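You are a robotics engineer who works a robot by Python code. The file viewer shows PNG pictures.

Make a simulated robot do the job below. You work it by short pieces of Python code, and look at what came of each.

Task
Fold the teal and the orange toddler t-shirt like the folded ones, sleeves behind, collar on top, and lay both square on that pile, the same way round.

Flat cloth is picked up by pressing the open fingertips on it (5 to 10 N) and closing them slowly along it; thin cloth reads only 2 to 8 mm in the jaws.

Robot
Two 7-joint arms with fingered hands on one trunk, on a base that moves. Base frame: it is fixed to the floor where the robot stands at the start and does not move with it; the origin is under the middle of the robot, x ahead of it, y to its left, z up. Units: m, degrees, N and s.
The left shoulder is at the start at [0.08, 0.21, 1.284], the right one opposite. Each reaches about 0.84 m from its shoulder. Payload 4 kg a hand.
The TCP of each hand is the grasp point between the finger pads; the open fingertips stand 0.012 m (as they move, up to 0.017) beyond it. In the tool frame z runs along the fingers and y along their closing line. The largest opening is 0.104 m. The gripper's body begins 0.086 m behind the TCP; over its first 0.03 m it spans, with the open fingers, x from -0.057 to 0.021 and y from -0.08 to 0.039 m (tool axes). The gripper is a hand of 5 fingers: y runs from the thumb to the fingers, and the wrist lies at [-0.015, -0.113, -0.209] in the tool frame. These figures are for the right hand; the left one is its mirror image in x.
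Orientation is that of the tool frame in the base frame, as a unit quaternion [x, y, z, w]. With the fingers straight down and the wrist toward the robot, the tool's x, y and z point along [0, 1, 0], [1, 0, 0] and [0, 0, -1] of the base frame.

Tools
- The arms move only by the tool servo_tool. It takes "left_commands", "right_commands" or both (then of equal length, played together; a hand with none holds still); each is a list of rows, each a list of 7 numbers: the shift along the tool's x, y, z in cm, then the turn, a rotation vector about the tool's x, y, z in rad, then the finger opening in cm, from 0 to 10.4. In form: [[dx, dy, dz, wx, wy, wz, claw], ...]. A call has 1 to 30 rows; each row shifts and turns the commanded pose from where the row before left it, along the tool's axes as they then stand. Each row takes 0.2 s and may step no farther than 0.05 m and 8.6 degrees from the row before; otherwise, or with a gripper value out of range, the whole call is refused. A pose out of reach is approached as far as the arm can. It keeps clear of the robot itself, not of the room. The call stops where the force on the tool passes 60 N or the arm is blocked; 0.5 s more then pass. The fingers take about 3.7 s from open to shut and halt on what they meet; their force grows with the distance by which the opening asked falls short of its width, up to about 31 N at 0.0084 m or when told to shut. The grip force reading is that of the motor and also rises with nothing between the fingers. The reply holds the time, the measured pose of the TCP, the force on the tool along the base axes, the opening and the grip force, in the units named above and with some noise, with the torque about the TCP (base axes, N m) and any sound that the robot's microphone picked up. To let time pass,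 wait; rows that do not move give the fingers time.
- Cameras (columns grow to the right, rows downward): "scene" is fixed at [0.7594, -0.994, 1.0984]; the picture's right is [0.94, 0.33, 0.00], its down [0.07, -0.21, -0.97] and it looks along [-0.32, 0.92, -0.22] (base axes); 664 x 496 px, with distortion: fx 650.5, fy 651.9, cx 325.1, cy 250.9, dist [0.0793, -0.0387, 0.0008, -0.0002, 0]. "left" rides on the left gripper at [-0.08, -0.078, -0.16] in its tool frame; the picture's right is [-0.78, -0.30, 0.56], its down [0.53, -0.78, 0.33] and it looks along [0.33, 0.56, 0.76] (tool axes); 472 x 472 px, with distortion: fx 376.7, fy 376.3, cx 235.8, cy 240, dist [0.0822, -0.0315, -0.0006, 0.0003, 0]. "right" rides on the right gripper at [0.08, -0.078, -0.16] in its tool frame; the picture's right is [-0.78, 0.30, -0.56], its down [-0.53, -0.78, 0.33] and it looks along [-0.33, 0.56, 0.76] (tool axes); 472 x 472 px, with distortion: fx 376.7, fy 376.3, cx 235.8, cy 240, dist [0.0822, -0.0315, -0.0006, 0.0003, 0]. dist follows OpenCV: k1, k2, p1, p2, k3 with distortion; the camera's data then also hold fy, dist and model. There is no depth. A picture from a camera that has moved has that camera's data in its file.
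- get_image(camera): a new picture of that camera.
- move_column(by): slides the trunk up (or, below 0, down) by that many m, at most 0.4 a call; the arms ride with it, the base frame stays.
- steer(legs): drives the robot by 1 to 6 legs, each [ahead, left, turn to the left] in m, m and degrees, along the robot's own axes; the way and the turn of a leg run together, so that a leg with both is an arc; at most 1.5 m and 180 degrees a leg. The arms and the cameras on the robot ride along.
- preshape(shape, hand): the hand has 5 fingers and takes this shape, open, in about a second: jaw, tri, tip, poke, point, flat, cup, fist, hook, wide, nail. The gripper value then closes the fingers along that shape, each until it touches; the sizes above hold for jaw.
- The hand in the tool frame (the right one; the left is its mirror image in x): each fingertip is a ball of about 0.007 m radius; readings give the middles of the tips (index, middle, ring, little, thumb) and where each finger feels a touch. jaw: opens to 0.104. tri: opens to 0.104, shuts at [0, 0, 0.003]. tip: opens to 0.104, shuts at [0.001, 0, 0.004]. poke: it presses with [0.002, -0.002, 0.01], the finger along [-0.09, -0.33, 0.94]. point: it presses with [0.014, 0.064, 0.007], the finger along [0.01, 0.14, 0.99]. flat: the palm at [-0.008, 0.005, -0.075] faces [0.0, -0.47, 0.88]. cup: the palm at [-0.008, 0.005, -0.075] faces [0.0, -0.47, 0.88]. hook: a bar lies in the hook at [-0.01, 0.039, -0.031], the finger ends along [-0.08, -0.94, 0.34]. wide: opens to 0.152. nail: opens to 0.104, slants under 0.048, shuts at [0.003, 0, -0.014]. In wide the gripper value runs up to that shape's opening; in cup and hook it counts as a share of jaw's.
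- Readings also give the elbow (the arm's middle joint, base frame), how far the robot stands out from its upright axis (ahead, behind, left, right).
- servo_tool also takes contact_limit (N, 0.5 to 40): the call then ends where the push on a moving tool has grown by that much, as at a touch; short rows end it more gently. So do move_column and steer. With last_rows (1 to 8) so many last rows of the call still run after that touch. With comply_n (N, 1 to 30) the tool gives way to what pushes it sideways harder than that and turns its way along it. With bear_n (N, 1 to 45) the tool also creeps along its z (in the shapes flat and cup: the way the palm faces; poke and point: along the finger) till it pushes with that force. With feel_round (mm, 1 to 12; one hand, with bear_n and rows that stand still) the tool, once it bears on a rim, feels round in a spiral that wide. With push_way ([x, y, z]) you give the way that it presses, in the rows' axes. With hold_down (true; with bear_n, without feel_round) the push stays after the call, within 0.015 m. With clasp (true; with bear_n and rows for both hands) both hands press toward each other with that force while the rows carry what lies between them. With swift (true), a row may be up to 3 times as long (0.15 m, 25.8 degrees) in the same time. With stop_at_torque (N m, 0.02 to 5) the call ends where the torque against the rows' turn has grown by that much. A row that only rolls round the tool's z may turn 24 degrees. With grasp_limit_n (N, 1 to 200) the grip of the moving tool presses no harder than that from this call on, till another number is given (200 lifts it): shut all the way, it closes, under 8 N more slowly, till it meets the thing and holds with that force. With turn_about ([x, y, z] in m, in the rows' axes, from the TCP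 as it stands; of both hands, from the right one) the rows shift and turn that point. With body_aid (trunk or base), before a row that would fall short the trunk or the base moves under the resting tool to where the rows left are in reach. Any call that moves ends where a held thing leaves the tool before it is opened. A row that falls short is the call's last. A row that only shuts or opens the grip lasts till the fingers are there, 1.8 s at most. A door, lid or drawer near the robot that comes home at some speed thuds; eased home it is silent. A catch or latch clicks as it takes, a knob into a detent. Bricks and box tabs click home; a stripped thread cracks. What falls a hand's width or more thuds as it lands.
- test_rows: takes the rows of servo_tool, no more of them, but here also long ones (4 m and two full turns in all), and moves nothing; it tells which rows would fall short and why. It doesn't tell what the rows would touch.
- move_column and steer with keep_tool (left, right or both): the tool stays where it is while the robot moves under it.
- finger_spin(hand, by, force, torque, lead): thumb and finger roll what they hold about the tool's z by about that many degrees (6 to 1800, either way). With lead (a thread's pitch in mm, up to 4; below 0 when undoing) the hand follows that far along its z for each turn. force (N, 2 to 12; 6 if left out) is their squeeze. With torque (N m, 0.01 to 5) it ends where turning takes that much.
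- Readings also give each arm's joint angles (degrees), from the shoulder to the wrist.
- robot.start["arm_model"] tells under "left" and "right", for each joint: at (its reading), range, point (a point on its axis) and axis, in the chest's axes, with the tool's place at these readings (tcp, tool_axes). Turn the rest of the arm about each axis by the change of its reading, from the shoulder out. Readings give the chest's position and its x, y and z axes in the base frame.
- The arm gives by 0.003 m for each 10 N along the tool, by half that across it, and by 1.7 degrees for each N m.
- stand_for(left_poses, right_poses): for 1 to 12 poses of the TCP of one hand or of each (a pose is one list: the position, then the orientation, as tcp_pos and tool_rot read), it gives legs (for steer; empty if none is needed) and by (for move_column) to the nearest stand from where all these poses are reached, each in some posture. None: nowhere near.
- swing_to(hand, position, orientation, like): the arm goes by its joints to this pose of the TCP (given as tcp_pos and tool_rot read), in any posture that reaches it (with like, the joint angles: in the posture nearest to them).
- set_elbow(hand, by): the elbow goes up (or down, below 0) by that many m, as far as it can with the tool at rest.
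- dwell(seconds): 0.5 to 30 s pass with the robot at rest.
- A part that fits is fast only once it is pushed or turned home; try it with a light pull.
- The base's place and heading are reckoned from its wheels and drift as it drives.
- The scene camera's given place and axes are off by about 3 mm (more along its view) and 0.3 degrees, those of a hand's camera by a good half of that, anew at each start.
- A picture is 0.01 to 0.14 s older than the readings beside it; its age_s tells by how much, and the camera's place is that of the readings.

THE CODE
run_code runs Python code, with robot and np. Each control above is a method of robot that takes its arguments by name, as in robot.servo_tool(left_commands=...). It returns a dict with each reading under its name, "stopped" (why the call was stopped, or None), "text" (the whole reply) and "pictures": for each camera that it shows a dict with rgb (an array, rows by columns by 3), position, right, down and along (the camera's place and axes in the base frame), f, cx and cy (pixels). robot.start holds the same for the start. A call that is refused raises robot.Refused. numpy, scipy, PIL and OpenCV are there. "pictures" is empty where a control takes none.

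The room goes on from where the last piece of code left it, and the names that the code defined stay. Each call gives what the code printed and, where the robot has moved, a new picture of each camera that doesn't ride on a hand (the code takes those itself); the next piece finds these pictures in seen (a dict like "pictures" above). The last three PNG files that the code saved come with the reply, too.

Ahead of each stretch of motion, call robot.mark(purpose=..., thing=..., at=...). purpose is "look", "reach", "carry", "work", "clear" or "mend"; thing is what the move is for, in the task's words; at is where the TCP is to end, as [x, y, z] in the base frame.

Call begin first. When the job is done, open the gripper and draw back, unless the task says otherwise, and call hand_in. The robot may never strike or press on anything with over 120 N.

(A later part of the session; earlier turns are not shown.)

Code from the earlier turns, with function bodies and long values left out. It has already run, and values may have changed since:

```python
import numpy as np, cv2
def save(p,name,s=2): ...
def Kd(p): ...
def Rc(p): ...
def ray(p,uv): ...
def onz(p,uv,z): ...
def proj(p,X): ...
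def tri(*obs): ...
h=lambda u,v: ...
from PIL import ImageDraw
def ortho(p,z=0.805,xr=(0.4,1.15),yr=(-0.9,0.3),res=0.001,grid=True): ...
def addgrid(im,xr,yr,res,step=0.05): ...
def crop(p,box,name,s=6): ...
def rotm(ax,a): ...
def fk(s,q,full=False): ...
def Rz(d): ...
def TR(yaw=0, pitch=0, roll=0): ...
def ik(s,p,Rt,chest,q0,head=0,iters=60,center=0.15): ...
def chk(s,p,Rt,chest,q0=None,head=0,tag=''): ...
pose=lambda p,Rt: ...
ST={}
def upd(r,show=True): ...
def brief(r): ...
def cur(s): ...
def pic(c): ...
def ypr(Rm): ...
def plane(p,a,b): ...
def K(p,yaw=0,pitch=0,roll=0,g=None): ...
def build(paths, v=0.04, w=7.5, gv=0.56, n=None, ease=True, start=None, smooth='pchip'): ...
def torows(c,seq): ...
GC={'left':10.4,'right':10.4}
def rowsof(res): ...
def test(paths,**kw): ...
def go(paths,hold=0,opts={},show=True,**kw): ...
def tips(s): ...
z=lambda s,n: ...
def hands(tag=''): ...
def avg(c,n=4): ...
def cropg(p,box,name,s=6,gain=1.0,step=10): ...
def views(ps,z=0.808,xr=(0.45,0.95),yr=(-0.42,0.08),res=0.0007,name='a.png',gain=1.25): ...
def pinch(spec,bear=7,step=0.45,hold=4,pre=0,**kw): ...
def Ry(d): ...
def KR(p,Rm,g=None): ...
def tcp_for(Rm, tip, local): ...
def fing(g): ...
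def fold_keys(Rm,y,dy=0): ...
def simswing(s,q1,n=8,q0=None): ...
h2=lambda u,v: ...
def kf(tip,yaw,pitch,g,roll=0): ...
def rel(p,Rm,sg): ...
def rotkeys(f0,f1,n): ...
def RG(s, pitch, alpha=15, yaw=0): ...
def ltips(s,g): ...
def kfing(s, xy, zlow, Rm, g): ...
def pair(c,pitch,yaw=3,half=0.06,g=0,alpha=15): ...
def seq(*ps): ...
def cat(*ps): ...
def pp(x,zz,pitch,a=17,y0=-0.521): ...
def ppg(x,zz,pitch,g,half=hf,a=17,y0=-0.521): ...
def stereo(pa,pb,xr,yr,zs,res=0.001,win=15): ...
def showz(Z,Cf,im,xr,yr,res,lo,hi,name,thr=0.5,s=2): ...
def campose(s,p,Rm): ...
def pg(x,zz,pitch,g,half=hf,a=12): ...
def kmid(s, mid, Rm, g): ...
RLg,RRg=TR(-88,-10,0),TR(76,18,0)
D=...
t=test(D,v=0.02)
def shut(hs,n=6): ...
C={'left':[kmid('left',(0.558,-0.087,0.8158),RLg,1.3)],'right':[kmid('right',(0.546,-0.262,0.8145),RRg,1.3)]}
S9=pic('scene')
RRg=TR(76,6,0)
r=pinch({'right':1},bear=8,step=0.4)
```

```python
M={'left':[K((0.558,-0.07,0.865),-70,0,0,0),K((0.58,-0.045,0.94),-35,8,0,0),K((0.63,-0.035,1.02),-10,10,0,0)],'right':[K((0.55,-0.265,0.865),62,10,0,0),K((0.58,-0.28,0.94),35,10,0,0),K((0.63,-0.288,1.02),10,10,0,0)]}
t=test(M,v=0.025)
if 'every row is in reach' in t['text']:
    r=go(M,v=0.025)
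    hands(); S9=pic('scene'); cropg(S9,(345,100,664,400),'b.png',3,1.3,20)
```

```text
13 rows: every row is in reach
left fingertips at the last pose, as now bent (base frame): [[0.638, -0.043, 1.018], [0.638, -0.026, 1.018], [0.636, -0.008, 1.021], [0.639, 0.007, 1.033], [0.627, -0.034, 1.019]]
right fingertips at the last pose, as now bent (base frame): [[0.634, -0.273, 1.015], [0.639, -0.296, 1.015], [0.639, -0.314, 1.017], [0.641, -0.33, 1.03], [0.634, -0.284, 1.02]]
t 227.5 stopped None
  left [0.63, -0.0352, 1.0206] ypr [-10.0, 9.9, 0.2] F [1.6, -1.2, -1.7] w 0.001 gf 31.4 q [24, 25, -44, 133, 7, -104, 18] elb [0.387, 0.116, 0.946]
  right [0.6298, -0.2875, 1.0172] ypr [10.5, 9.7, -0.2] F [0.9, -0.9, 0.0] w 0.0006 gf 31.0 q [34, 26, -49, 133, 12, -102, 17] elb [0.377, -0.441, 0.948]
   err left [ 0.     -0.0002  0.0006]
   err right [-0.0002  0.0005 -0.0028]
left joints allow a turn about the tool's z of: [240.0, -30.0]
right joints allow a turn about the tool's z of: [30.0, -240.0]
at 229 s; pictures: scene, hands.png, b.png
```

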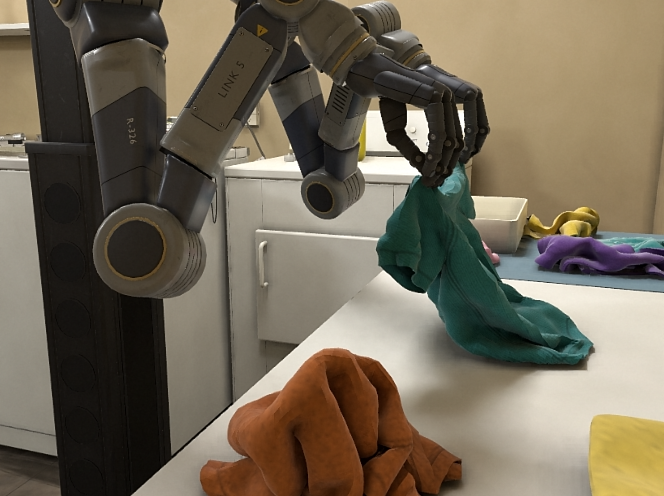

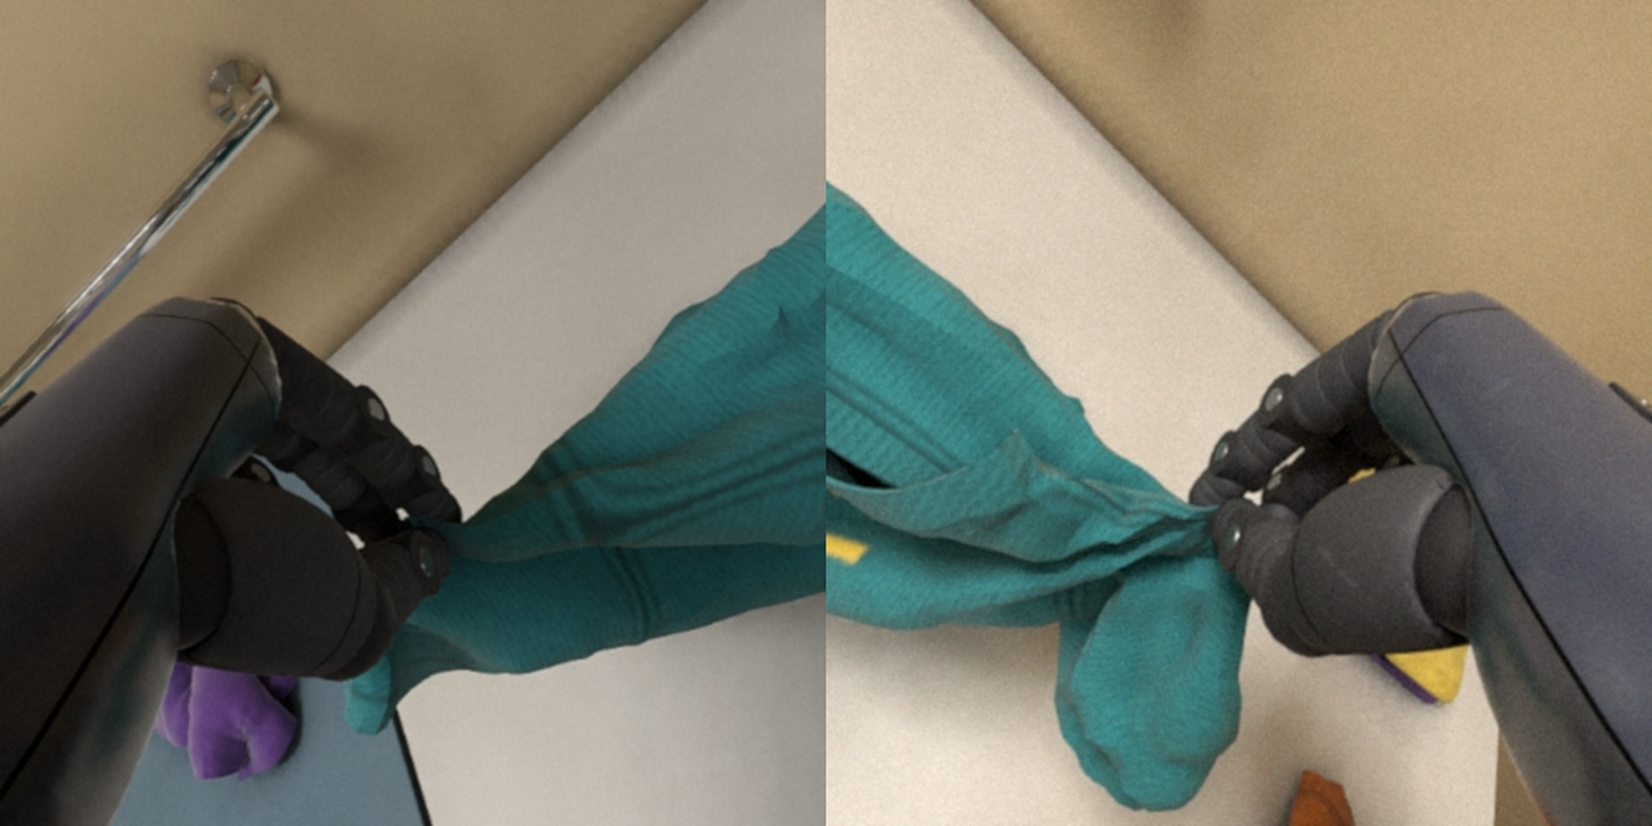

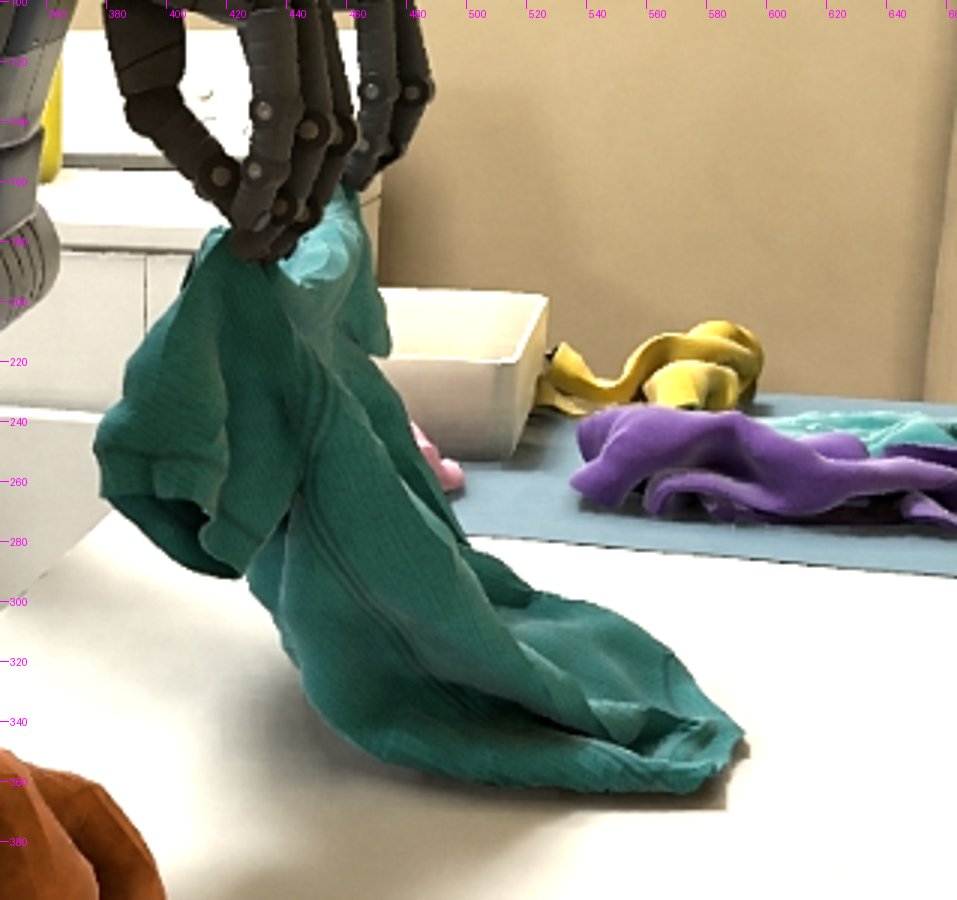

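```python
print(GC)
hands()
from PIL import Image
p=pic('scene'); Image.fromarray(p['rgb']).resize((1328,992)).save('sc.png')
```

```text
{'left': 0.0, 'right': 0.0}
at 229 s; pictures: hands.png, sc.png
```

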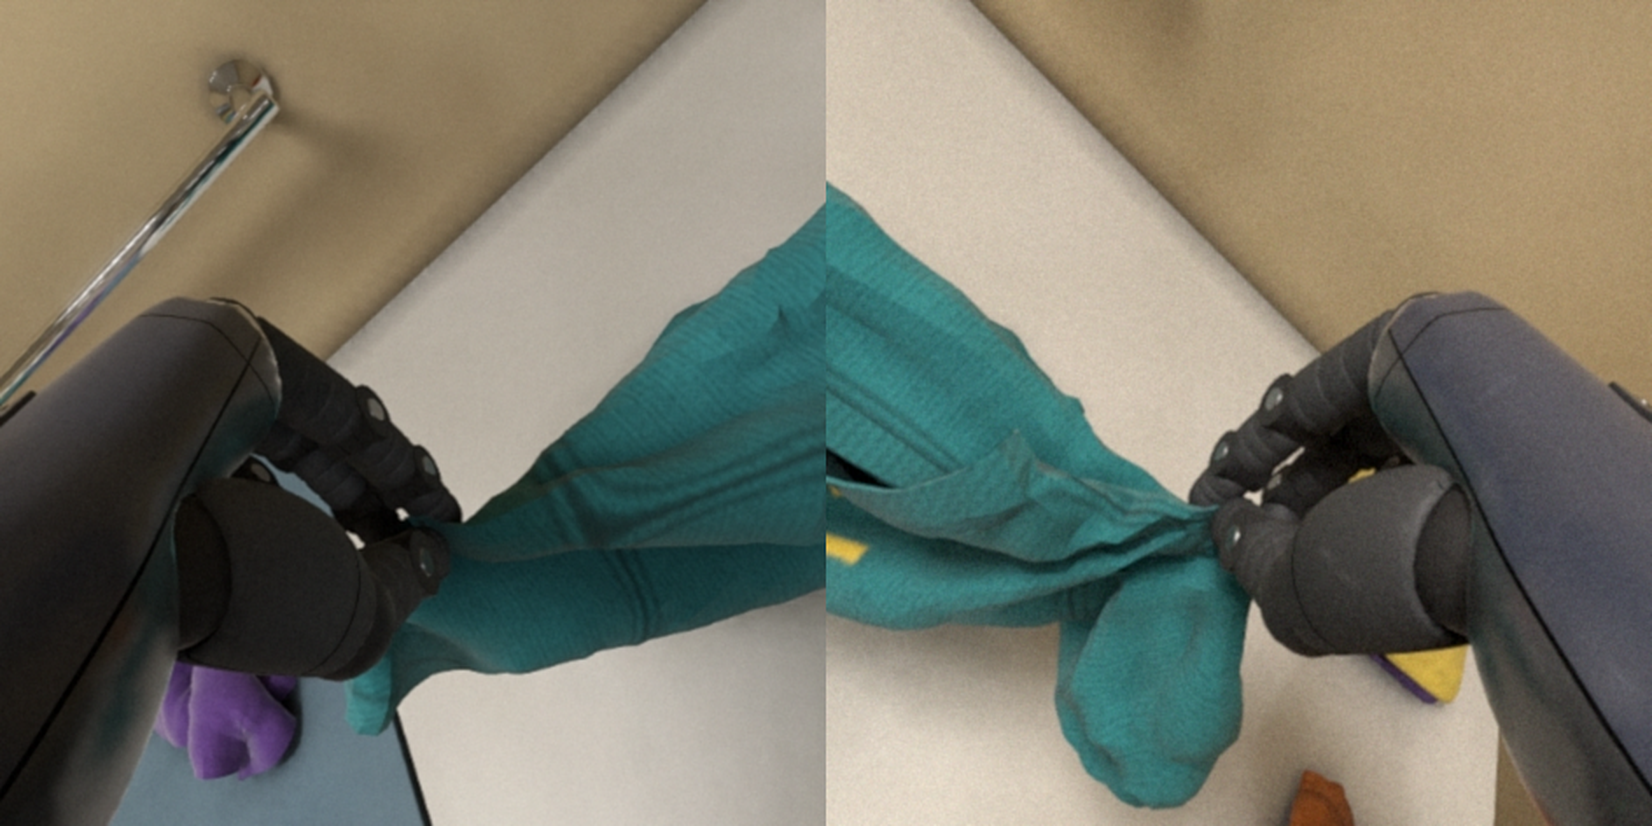

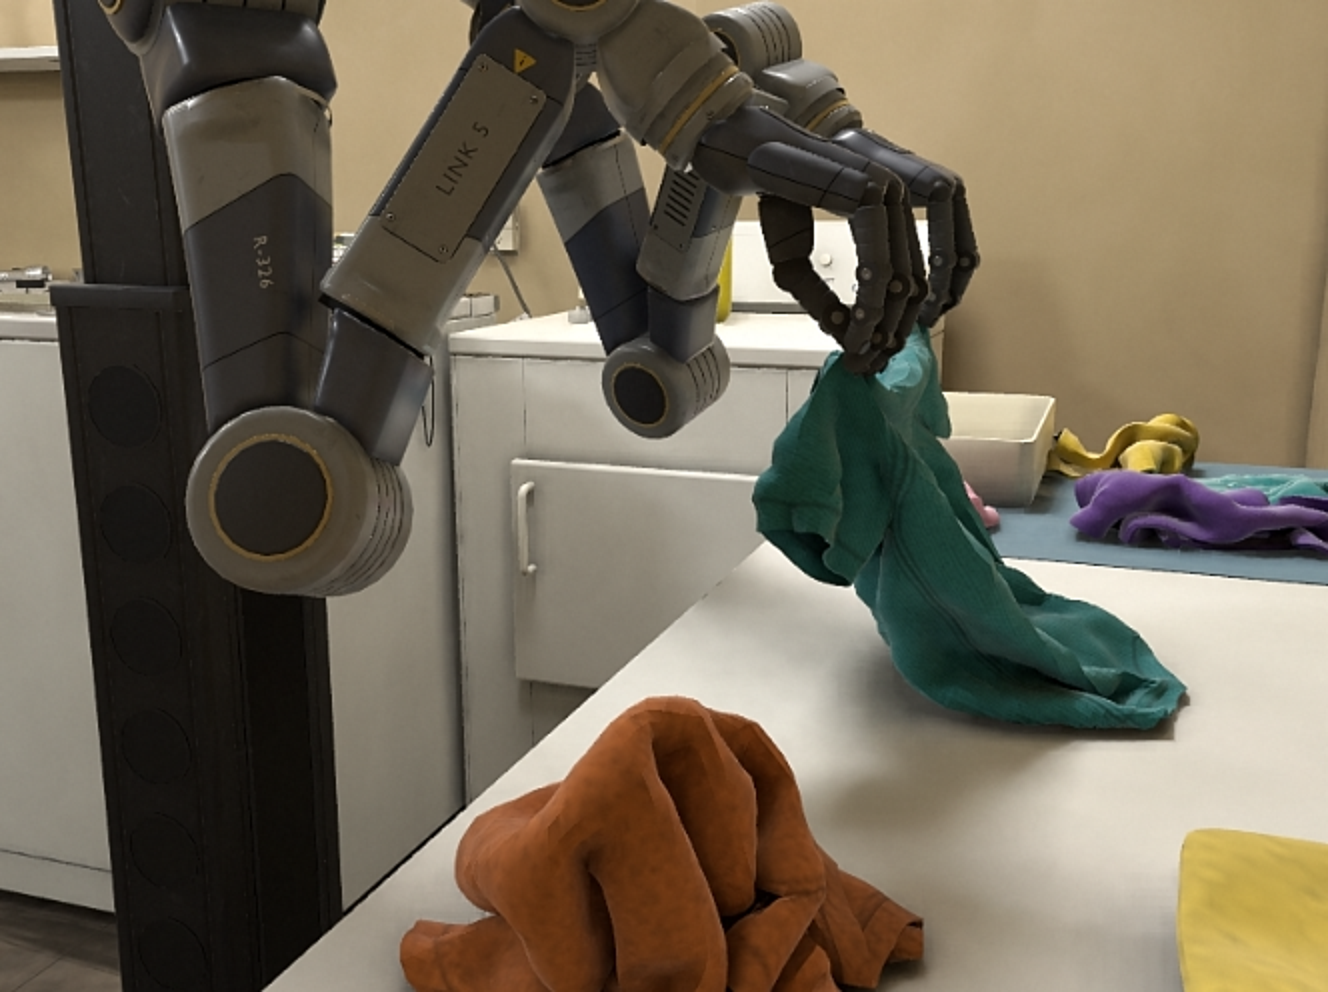

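```python
yc=-0.16
def P2(x,zz,half,pitch,yc=yc,yaw=10,g=0): return {'left':K((x,yc+half,zz),-yaw,pitch,0,g),'right':K((x,yc-half,zz),yaw,pitch,0,g)}
path=seq(P2(0.70,1.12,0.134,20),P2(0.80,1.22,0.136,30))
test(path,v=0.03)
print(ST['left_tool_force'] if 'left_tool_force' in ST else ST.keys())
```

```text
11 rows: every row is in reach
left fingertips at the last pose, as now bent (base frame): [[0.808, -0.031, 1.221], [0.808, -0.013, 1.22], [0.806, 0.004, 1.221], [0.804, 0.02, 1.232], [0.799, -0.022, 1.22]]
right fingertips at the last pose, as now bent (base frame): [[0.811, -0.289, 1.222], [0.809, -0.309, 1.22], [0.805, -0.324, 1.221], [0.804, -0.341, 1.233], [0.802, -0.297, 1.225]]
dict_keys(['stopped', 'time_s', 'left_tcp_pos', 'left_tool_rot', 'left_ft_force', 'left_wrist_torque', 'left_grip_width', 'left_gripper_force', 'left_shape', 'left_fingertips', 'left_joint angles', 'left_elbow', 'right_tcp_pos', 'right_tool_rot', 'right_ft_force', 'right_wrist_torque', 'right_grip_width', 'right_gripper_force', 'right_shape', 'right_fingertips', 'right_joint angles', 'right_elbow', 'trunk travel left (down, up)', 'robot x, y, heading', 'stands out', 'chest position', 'chest axes', 'arm_model', "left joints allow a turn about the tool's z of", "right joints allow a turn about the tool's z of", 'left_mean force', 'left_touch', 'right_mean force', 'right_touch', 'stopped in row 11 (right hand)', 'stopped in row 5 (right hand)'])
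at 229 s; pictures: scene
```

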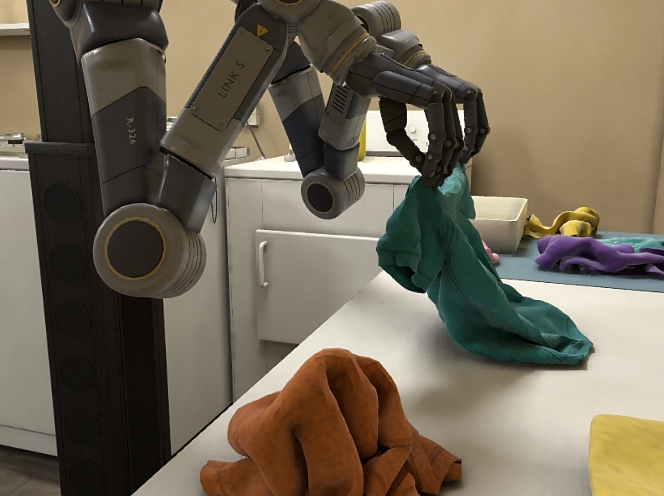

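```python
robot.mark(purpose='mend',thing='teal t-shirt',at=[0.77,-0.16,1.22])
path=seq(P2(0.69,1.12,0.133,20),P2(0.77,1.22,0.135,30))
r=go(path,v=0.035,hold=2)
hands()
p=pic('scene'); Image.fromarray(p['rgb']).resize((1328,992)).save('sc.png')
```

```text
t 231.5 stopped None
  left [0.77, -0.0243, 1.2198] ypr [-9.8, 30.2, -0.4] F [0.6, -2.1, -0.5] w 0.001 gf 31.2 q [17, 62, -26, 111, 21, -97, 20] elb [0.533, 0.139, 1.069]
  right [0.7695, -0.296, 1.22] ypr [9.6, 30.3, 0.3] F [-0.1, 0.5, -1.0] w 0.0003 gf 31.2 q [22, 63, -29, 112, 25, -95, 21] elb [0.525, -0.47, 1.074]
   err left [ 0.      0.0007 -0.0002]
   err right [-0.0005 -0.001   0.    ]
left joints allow a turn about the tool's z of: [160.0, -40.0]
right joints allow a turn about the tool's z of: [40.0, -150.0]
at 234 s; pictures: scene, hands.png, sc.png
```

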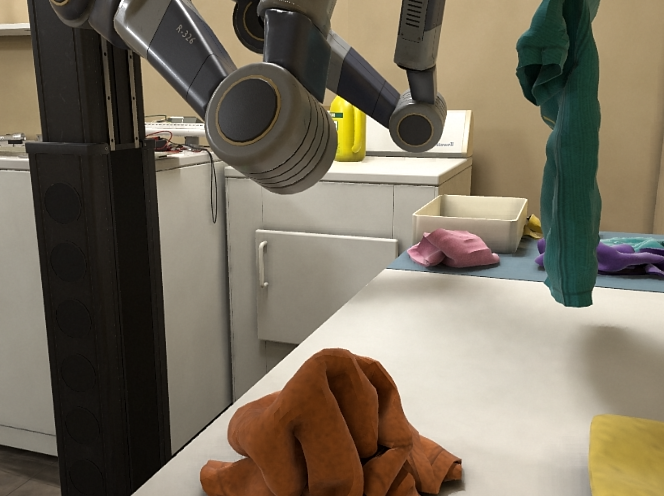

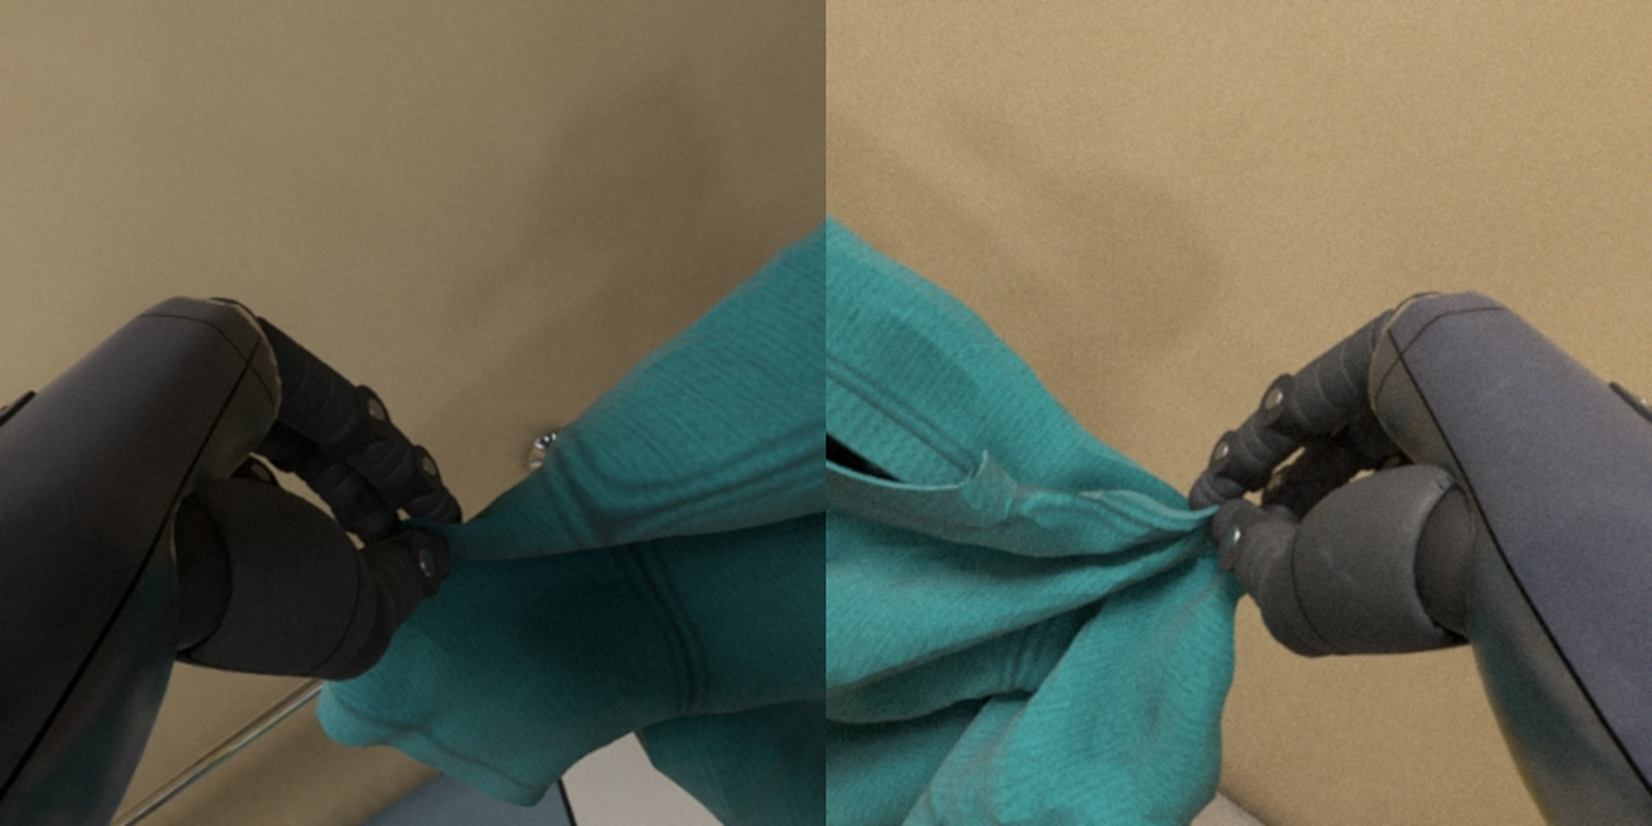

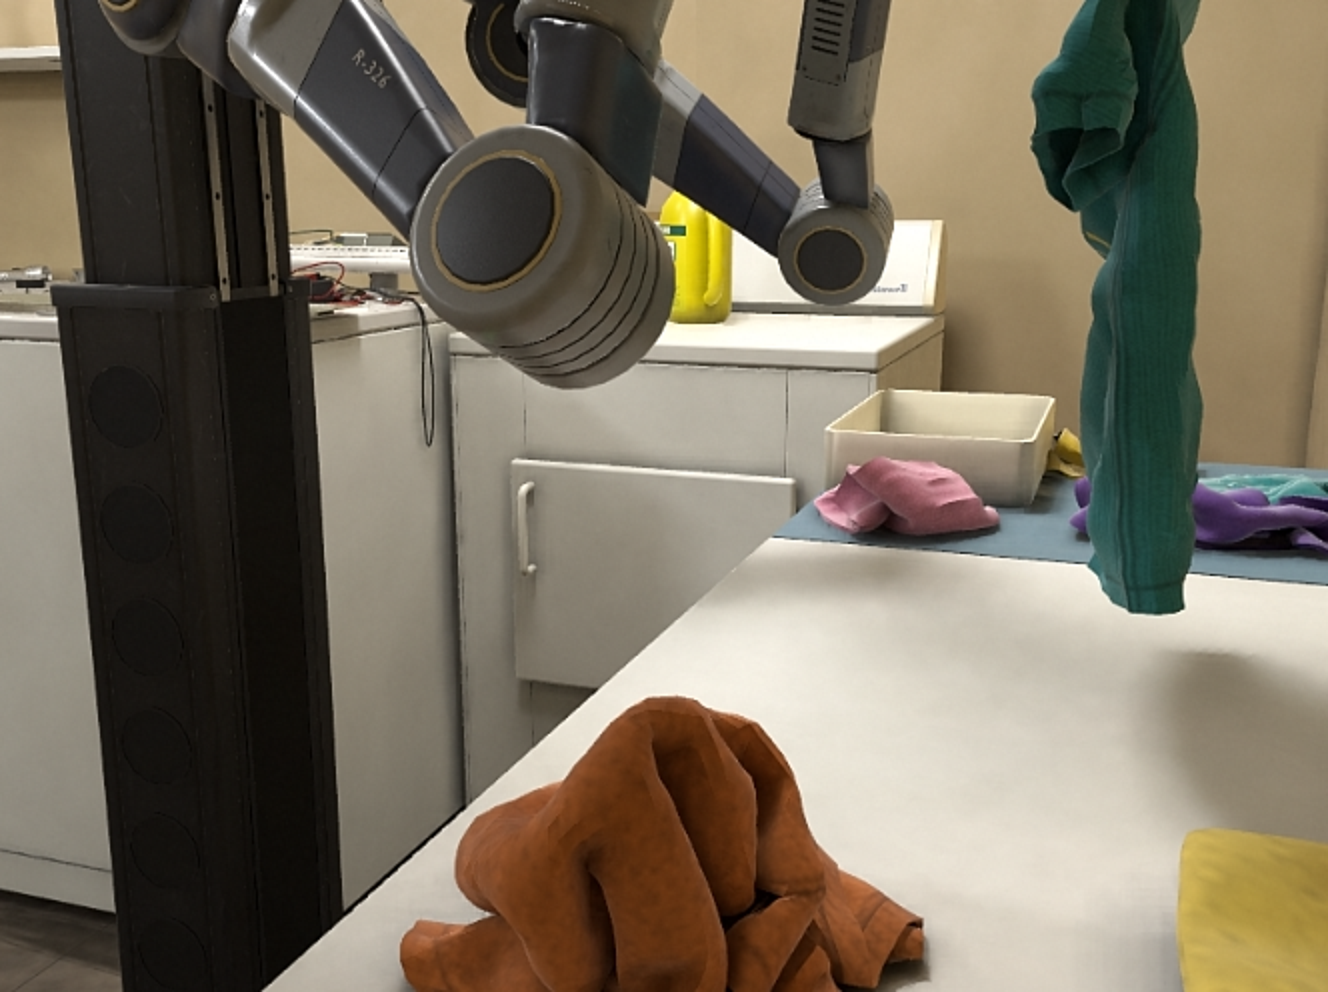

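```python
import matplotlib
```

```text
Traceback (most recent call last):
  File "code82", line 1, in <module>
    import matplotlib
ModuleNotFoundError: No module named 'matplotlib'
at 234 s; pictures: none, as the robot has not moved
```

```python
def chain(rows,L=0.36,N=12,damp=0.8,mu=0.35,dt=0.002,zt=0.806,extra=0.6):
    rows=np.array(rows,float); T=np.arange(len(rows))*0.2
    X=np.stack([np.full(N+1,rows[0,0]),rows[0,1]-np.arange(N+1)*L/N],1); V=np.zeros_like(X); h=rows[0].copy(); h1=h.copy(); out=[]
    for k in range(int((T[-1]+extra)/dt)):
        t=k*dt; tgt=np.array([np.interp(t,T,rows[:,0]),np.interp(t,T,rows[:,1])])
        h1+=(tgt-h1)*dt/0.06; h+=(h1-h)*dt/0.06
        V[:,1]-=9.81*dt; V*=1-damp*dt; P=X+V*dt; P[0]=h
        for it in range(12):
            for par in(0,1):
                i=np.arange(par,N,2); d=P[i+1]-P[i]; l=np.linalg.norm(d,axis=1,keepdims=True); c=(l-L/N)*d/l
                P[i]+=c/2; P[i+1]-=c/2; P[0]=h
        pen=np.maximum(zt-P[:,1],0); P[:,1]+=pen; dx=P[:,0]-X[:,0]; P[:,0]-=np.sign(dx)*np.minimum(abs(dx),mu*pen)
        V=(P-X)/dt; X=P
        if k%50==0: out.append(X.copy())
    return out
def drawch(outs,name='a.png'):
    ims=[]
    for out in outs:
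        im=Image.new('RGB',(560,460),'white'); d=ImageDraw.Draw(im)
        f=lambda p:((p[0]-0.42)*800,(1.33-p[1])*800)
        d.line([f((0.473,0.801)),f((1.063,0.801)),f((1.063,1.3))],fill='black')
        for i,X in enumerate(out): d.line([f(p) for p in X],fill=(int(255*i/len(out)),0,255-int(255*i/len(out))))
        ims.append(np.array(im))
    Image.fromarray(np.hstack(ims)).save(name)
rows=[(0.77,1.22),(0.79,1.22),(0.83,1.215),(0.86,1.205),(0.85,1.18),(0.80,1.13),(0.73,1.06),(0.66,0.99),(0.60,0.92),(0.56,0.87),(0.54,0.84),(0.535,0.83)]
drawch([chain(rows,damp=d) for d in(0.3,2,6)])
```

```text
at 234 s; pictures: a.png
```

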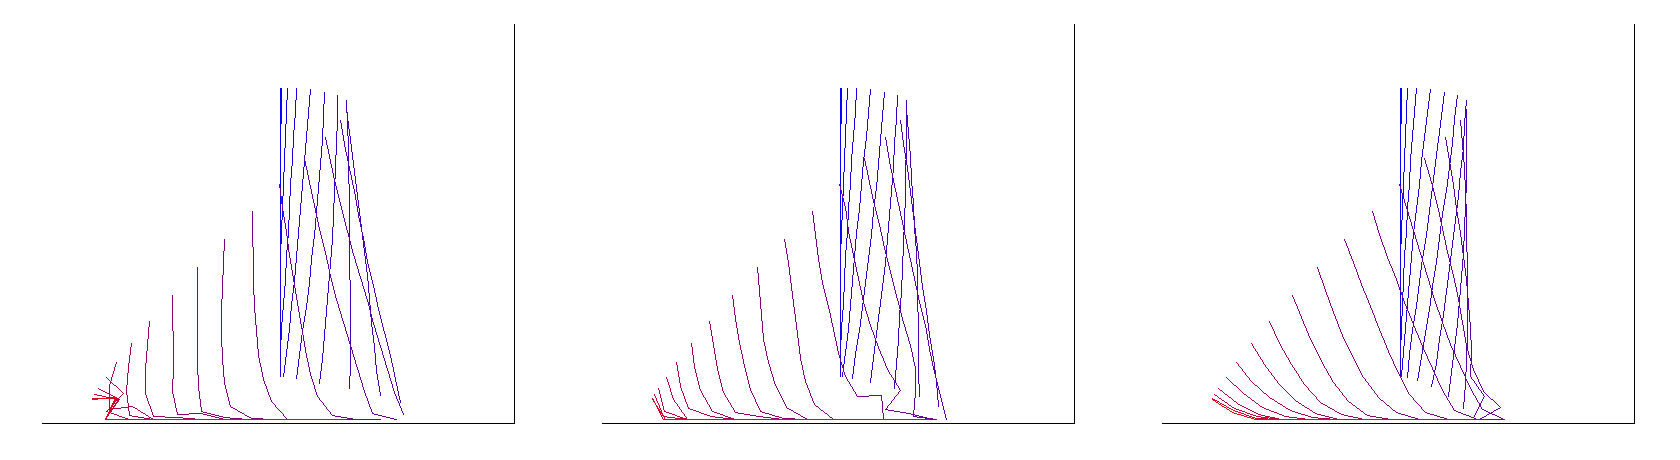

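```python
rows=[(0.77,1.22),(0.795,1.22),(0.845,1.215),(0.895,1.205),(0.895,1.19),(0.84,1.16),(0.77,1.115),(0.705,1.06),(0.65,1.0),(0.605,0.945),(0.572,0.895),(0.55,0.86),(0.538,0.838),(0.535,0.83)]
drawch([chain(rows,damp=d) for d in(0.3,2,6)])
def rows_from(keys):
    # keys: {hand:[(p,R,g)]} one per row
    return rowsof({s:((cur(s)[0],cur(s)[1],GC[s]),ks) for s,ks in keys.items()})
pit=np.interp(range(len(rows)),[0,3,8,13],[30,30,30,28])
ks=seq(*[P2(x,zz,0.135,p_,yc=np.interp(i,[0,13],[-0.16,-0.15])) for i,((x,zz),p_) in enumerate(zip(rows,pit))][1:])
rw=rows_from(ks)
print(np.round(rw['left_commands'],2))
print(robot.test_rows(**rw)['text'])
```

```text
[[ 0.44  2.14  1.22  0.    0.01  0.    0.  ]
 [ 0.94  4.    2.89  0.    0.    0.    0.  ]
 [ 0.94  3.75  3.32  0.    0.    0.    0.  ]
 [ 0.08 -0.76  1.29  0.    0.    0.    0.  ]
 [-0.88 -6.2  -0.12  0.    0.    0.    0.  ]
 [-1.14 -8.23  0.44  0.    0.    0.    0.  ]
 [-1.05 -8.31  1.56  0.    0.    0.    0.  ]
 [-0.88 -7.7   2.48  0.    0.    0.    0.  ]
 [-0.71 -6.6   2.54  0.01 -0.   -0.    0.  ]
 [-0.5  -5.31  2.74  0.01  0.    0.    0.  ]
 [-0.31 -3.61  1.99  0.01 -0.   -0.    0.  ]
 [-0.13 -2.11  1.35  0.01  0.   -0.    0.  ]
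 [ 0.02 -0.65  0.56  0.01  0.    0.    0.  ]]
every row is in reach
left fingertips at the last pose, as now bent (base frame): [[0.543, -0.022, 0.831], [0.542, -0.005, 0.831], [0.541, 0.013, 0.831], [0.54, 0.028, 0.843], [0.534, -0.013, 0.83]]
right fingertips at the last pose, as now bent (base frame): [[0.546, -0.277, 0.831], [0.545, -0.298, 0.83], [0.541, -0.313, 0.831], [0.54, -0.329, 0.843], [0.538, -0.286, 0.834]]
at 234 s; pictures: scene, a.png
```

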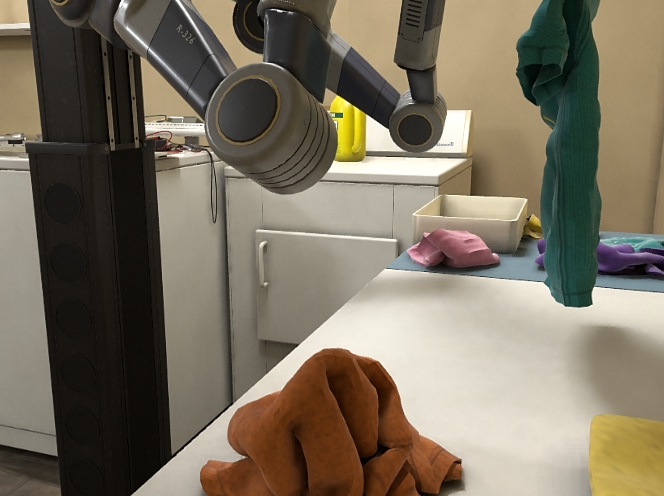

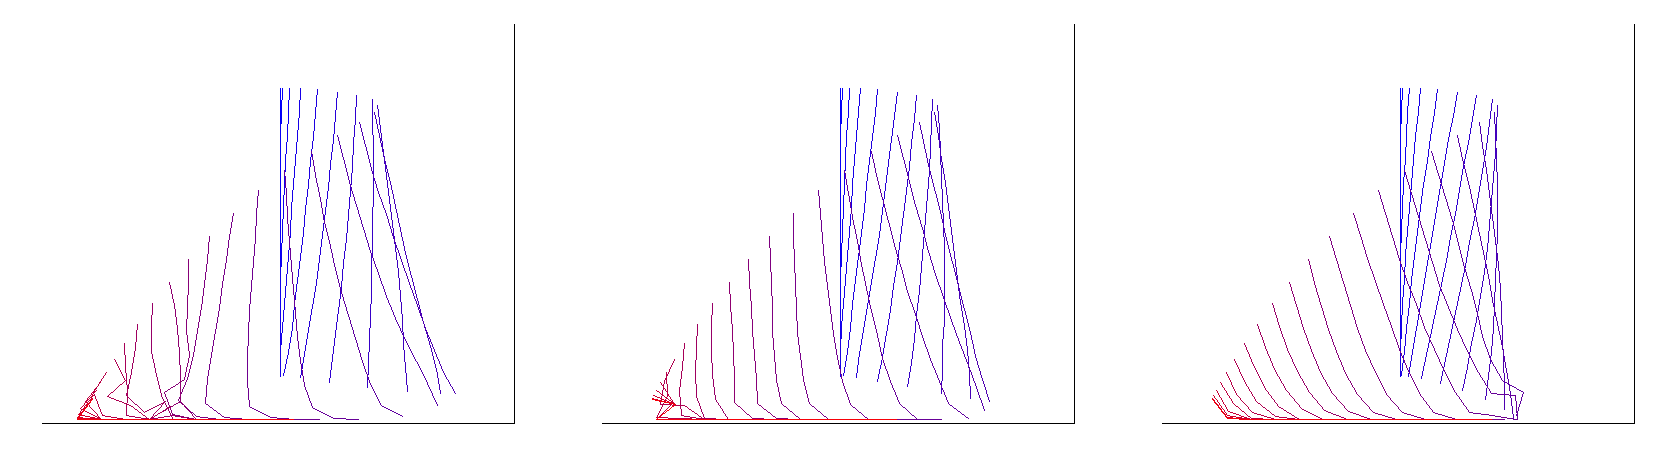

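```python
rows=[(0.77,1.22),(0.795,1.22),(0.845,1.215),(0.895,1.205),(0.905,1.185),(0.865,1.15),(0.805,1.095),(0.745,1.035),(0.69,0.978),(0.645,0.93),(0.605,0.89),(0.572,0.86),(0.545,0.842),(0.525,0.833),(0.512,0.83)]
o=[chain(rows,damp=d) for d in(0.3,2,4)]; drawch(o); print([x[-1][-1] for x in o])
n=len(rows)
ks=seq(*[P2(x,zz,0.135,np.interp(i,[0,n-1],[30,28]),yc=np.interp(i,[0,n-1],[-0.16,-0.15])) for i,(x,zz) in enumerate(rows)][1:])
rw=rows_from(ks)
print(robot.test_rows(**rw)['text'])
```

```text
[array([0.86657004, 0.806     ]), array([0.86664132, 0.806     ]), array([0.86670542, 0.806     ])]
every row is in reach
left fingertips at the last pose, as now bent (base frame): [[0.52, -0.022, 0.831], [0.52, -0.005, 0.831], [0.518, 0.013, 0.831], [0.517, 0.028, 0.843], [0.511, -0.013, 0.83]]
right fingertips at the last pose, as now bent (base frame): [[0.523, -0.277, 0.831], [0.522, -0.298, 0.829], [0.518, -0.313, 0.831], [0.517, -0.329, 0.842], [0.515, -0.286, 0.834]]
at 234 s; pictures: scene, a.png
```

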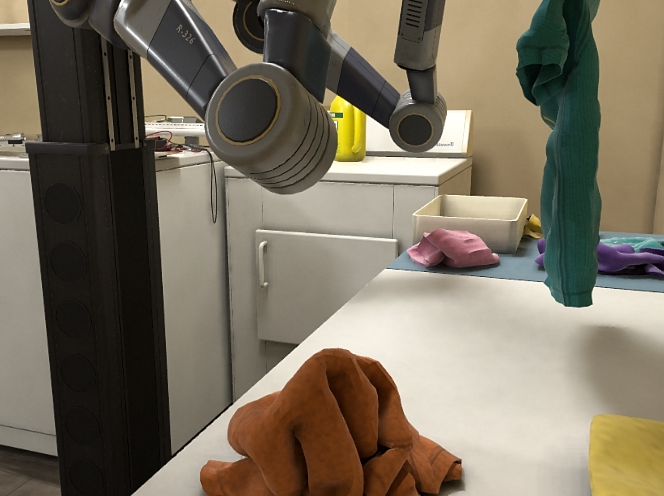

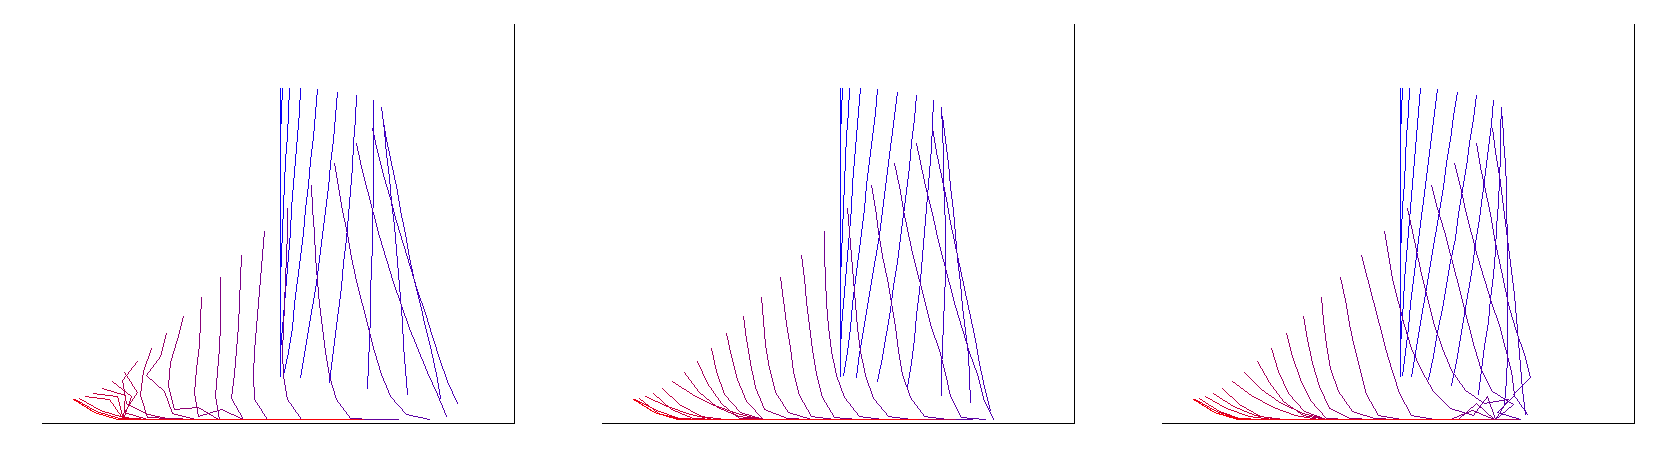

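```python
robot.mark(purpose='mend',thing='teal t-shirt',at=[0.512,-0.15,0.83])
r=upd(robot.servo_tool(**rw,swift=True))
L1,R1b=hands()
p=pic('scene'); Image.fromarray(p['rgb']).resize((1328,992)).save('sc.png')
```

```text
t 238.0 stopped None
  left [0.5121, -0.0144, 0.8302] ypr [-10.2, 28.0, 0.3] F [1.3, -0.7, -1.3] w 0.001 gf 31.1 q [-4, -53, -5, 120, 28, -3, -33] elb [0.038, 0.075, 1.06]
  right [0.5116, -0.2865, 0.8303] ypr [10.0, 28.0, -0.2] F [1.0, 0.0, -0.8] w 0.0003 gf 30.8 q [-1, -53, -7, 120, 34, -3, -41] elb [0.037, -0.37, 1.06]
at 238 s; pictures: scene, hands.png, sc.png
```

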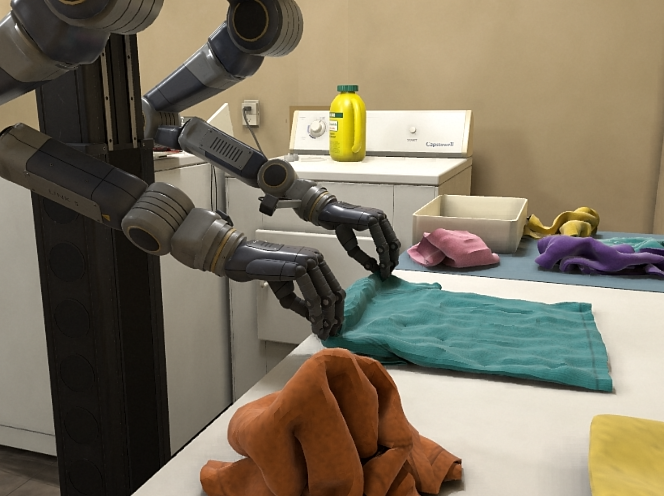

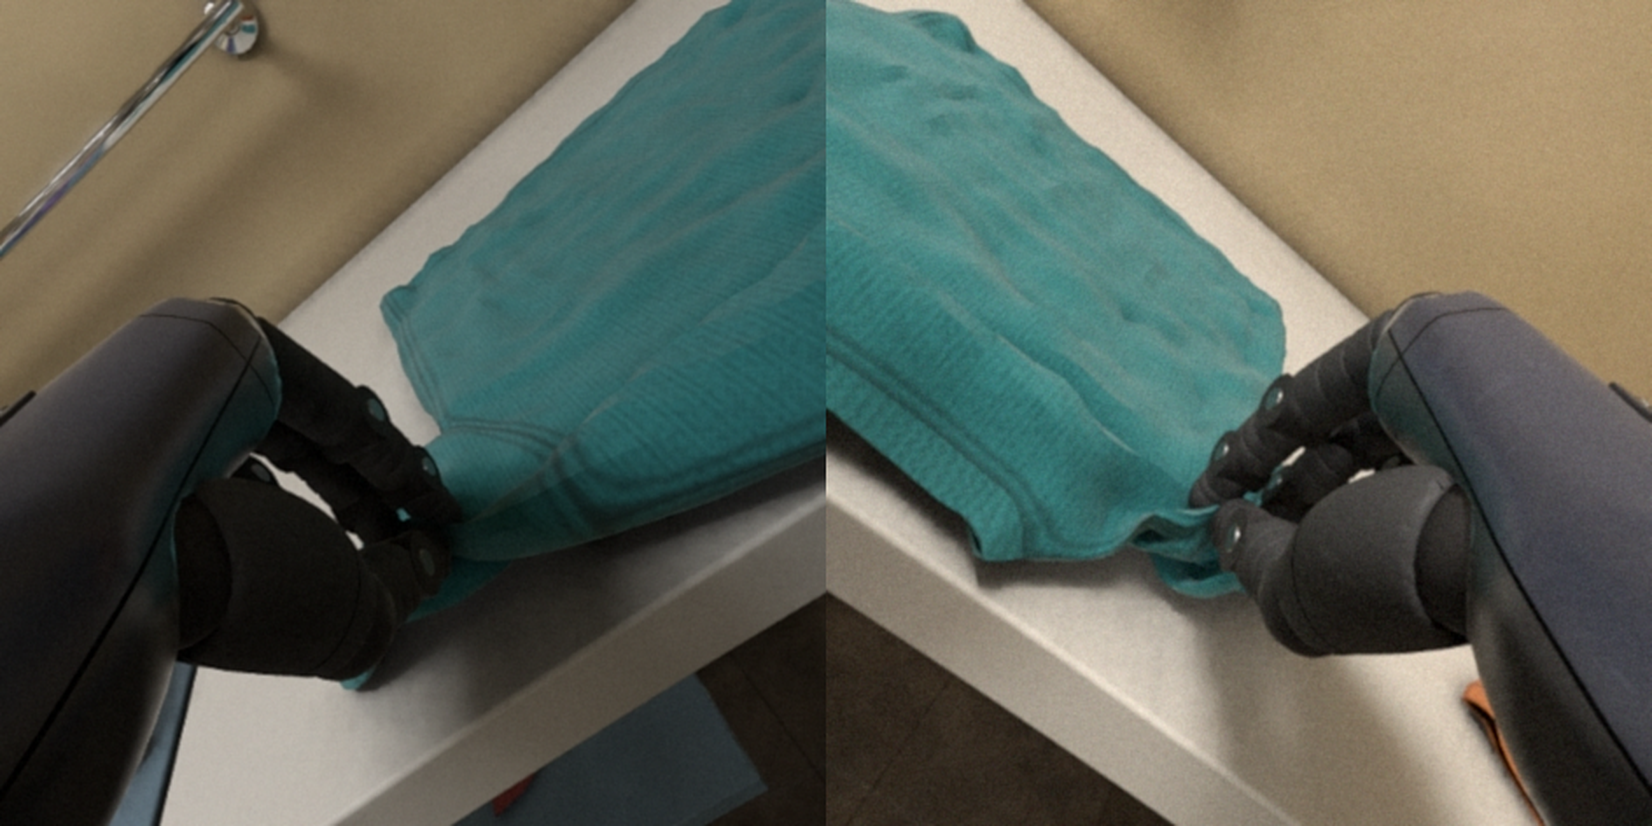

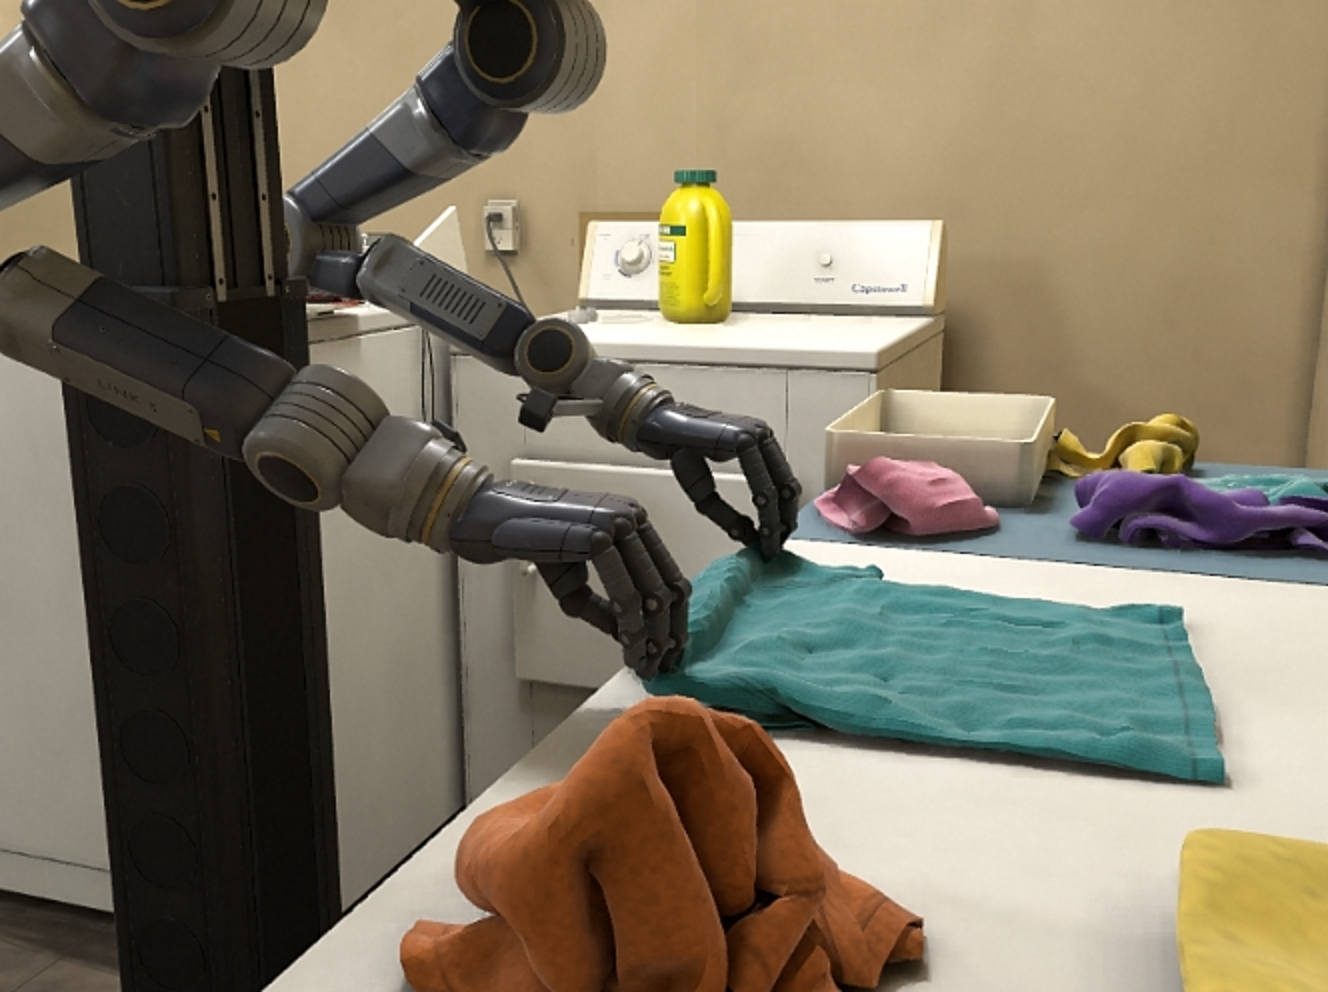

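```python
S=avg('scene',4); L1=avg('left',3); R1b=avg('right',3)
views([S,L1,R1b],z=0.81,xr=(0.42,0.95),yr=(-0.42,0.12),res=0.001,name='a.png')
cropg(S,(290,250,480,400),'b.png',s=7,gain=1.5)
```

```text
at 238 s; pictures: a.png, b.png
```

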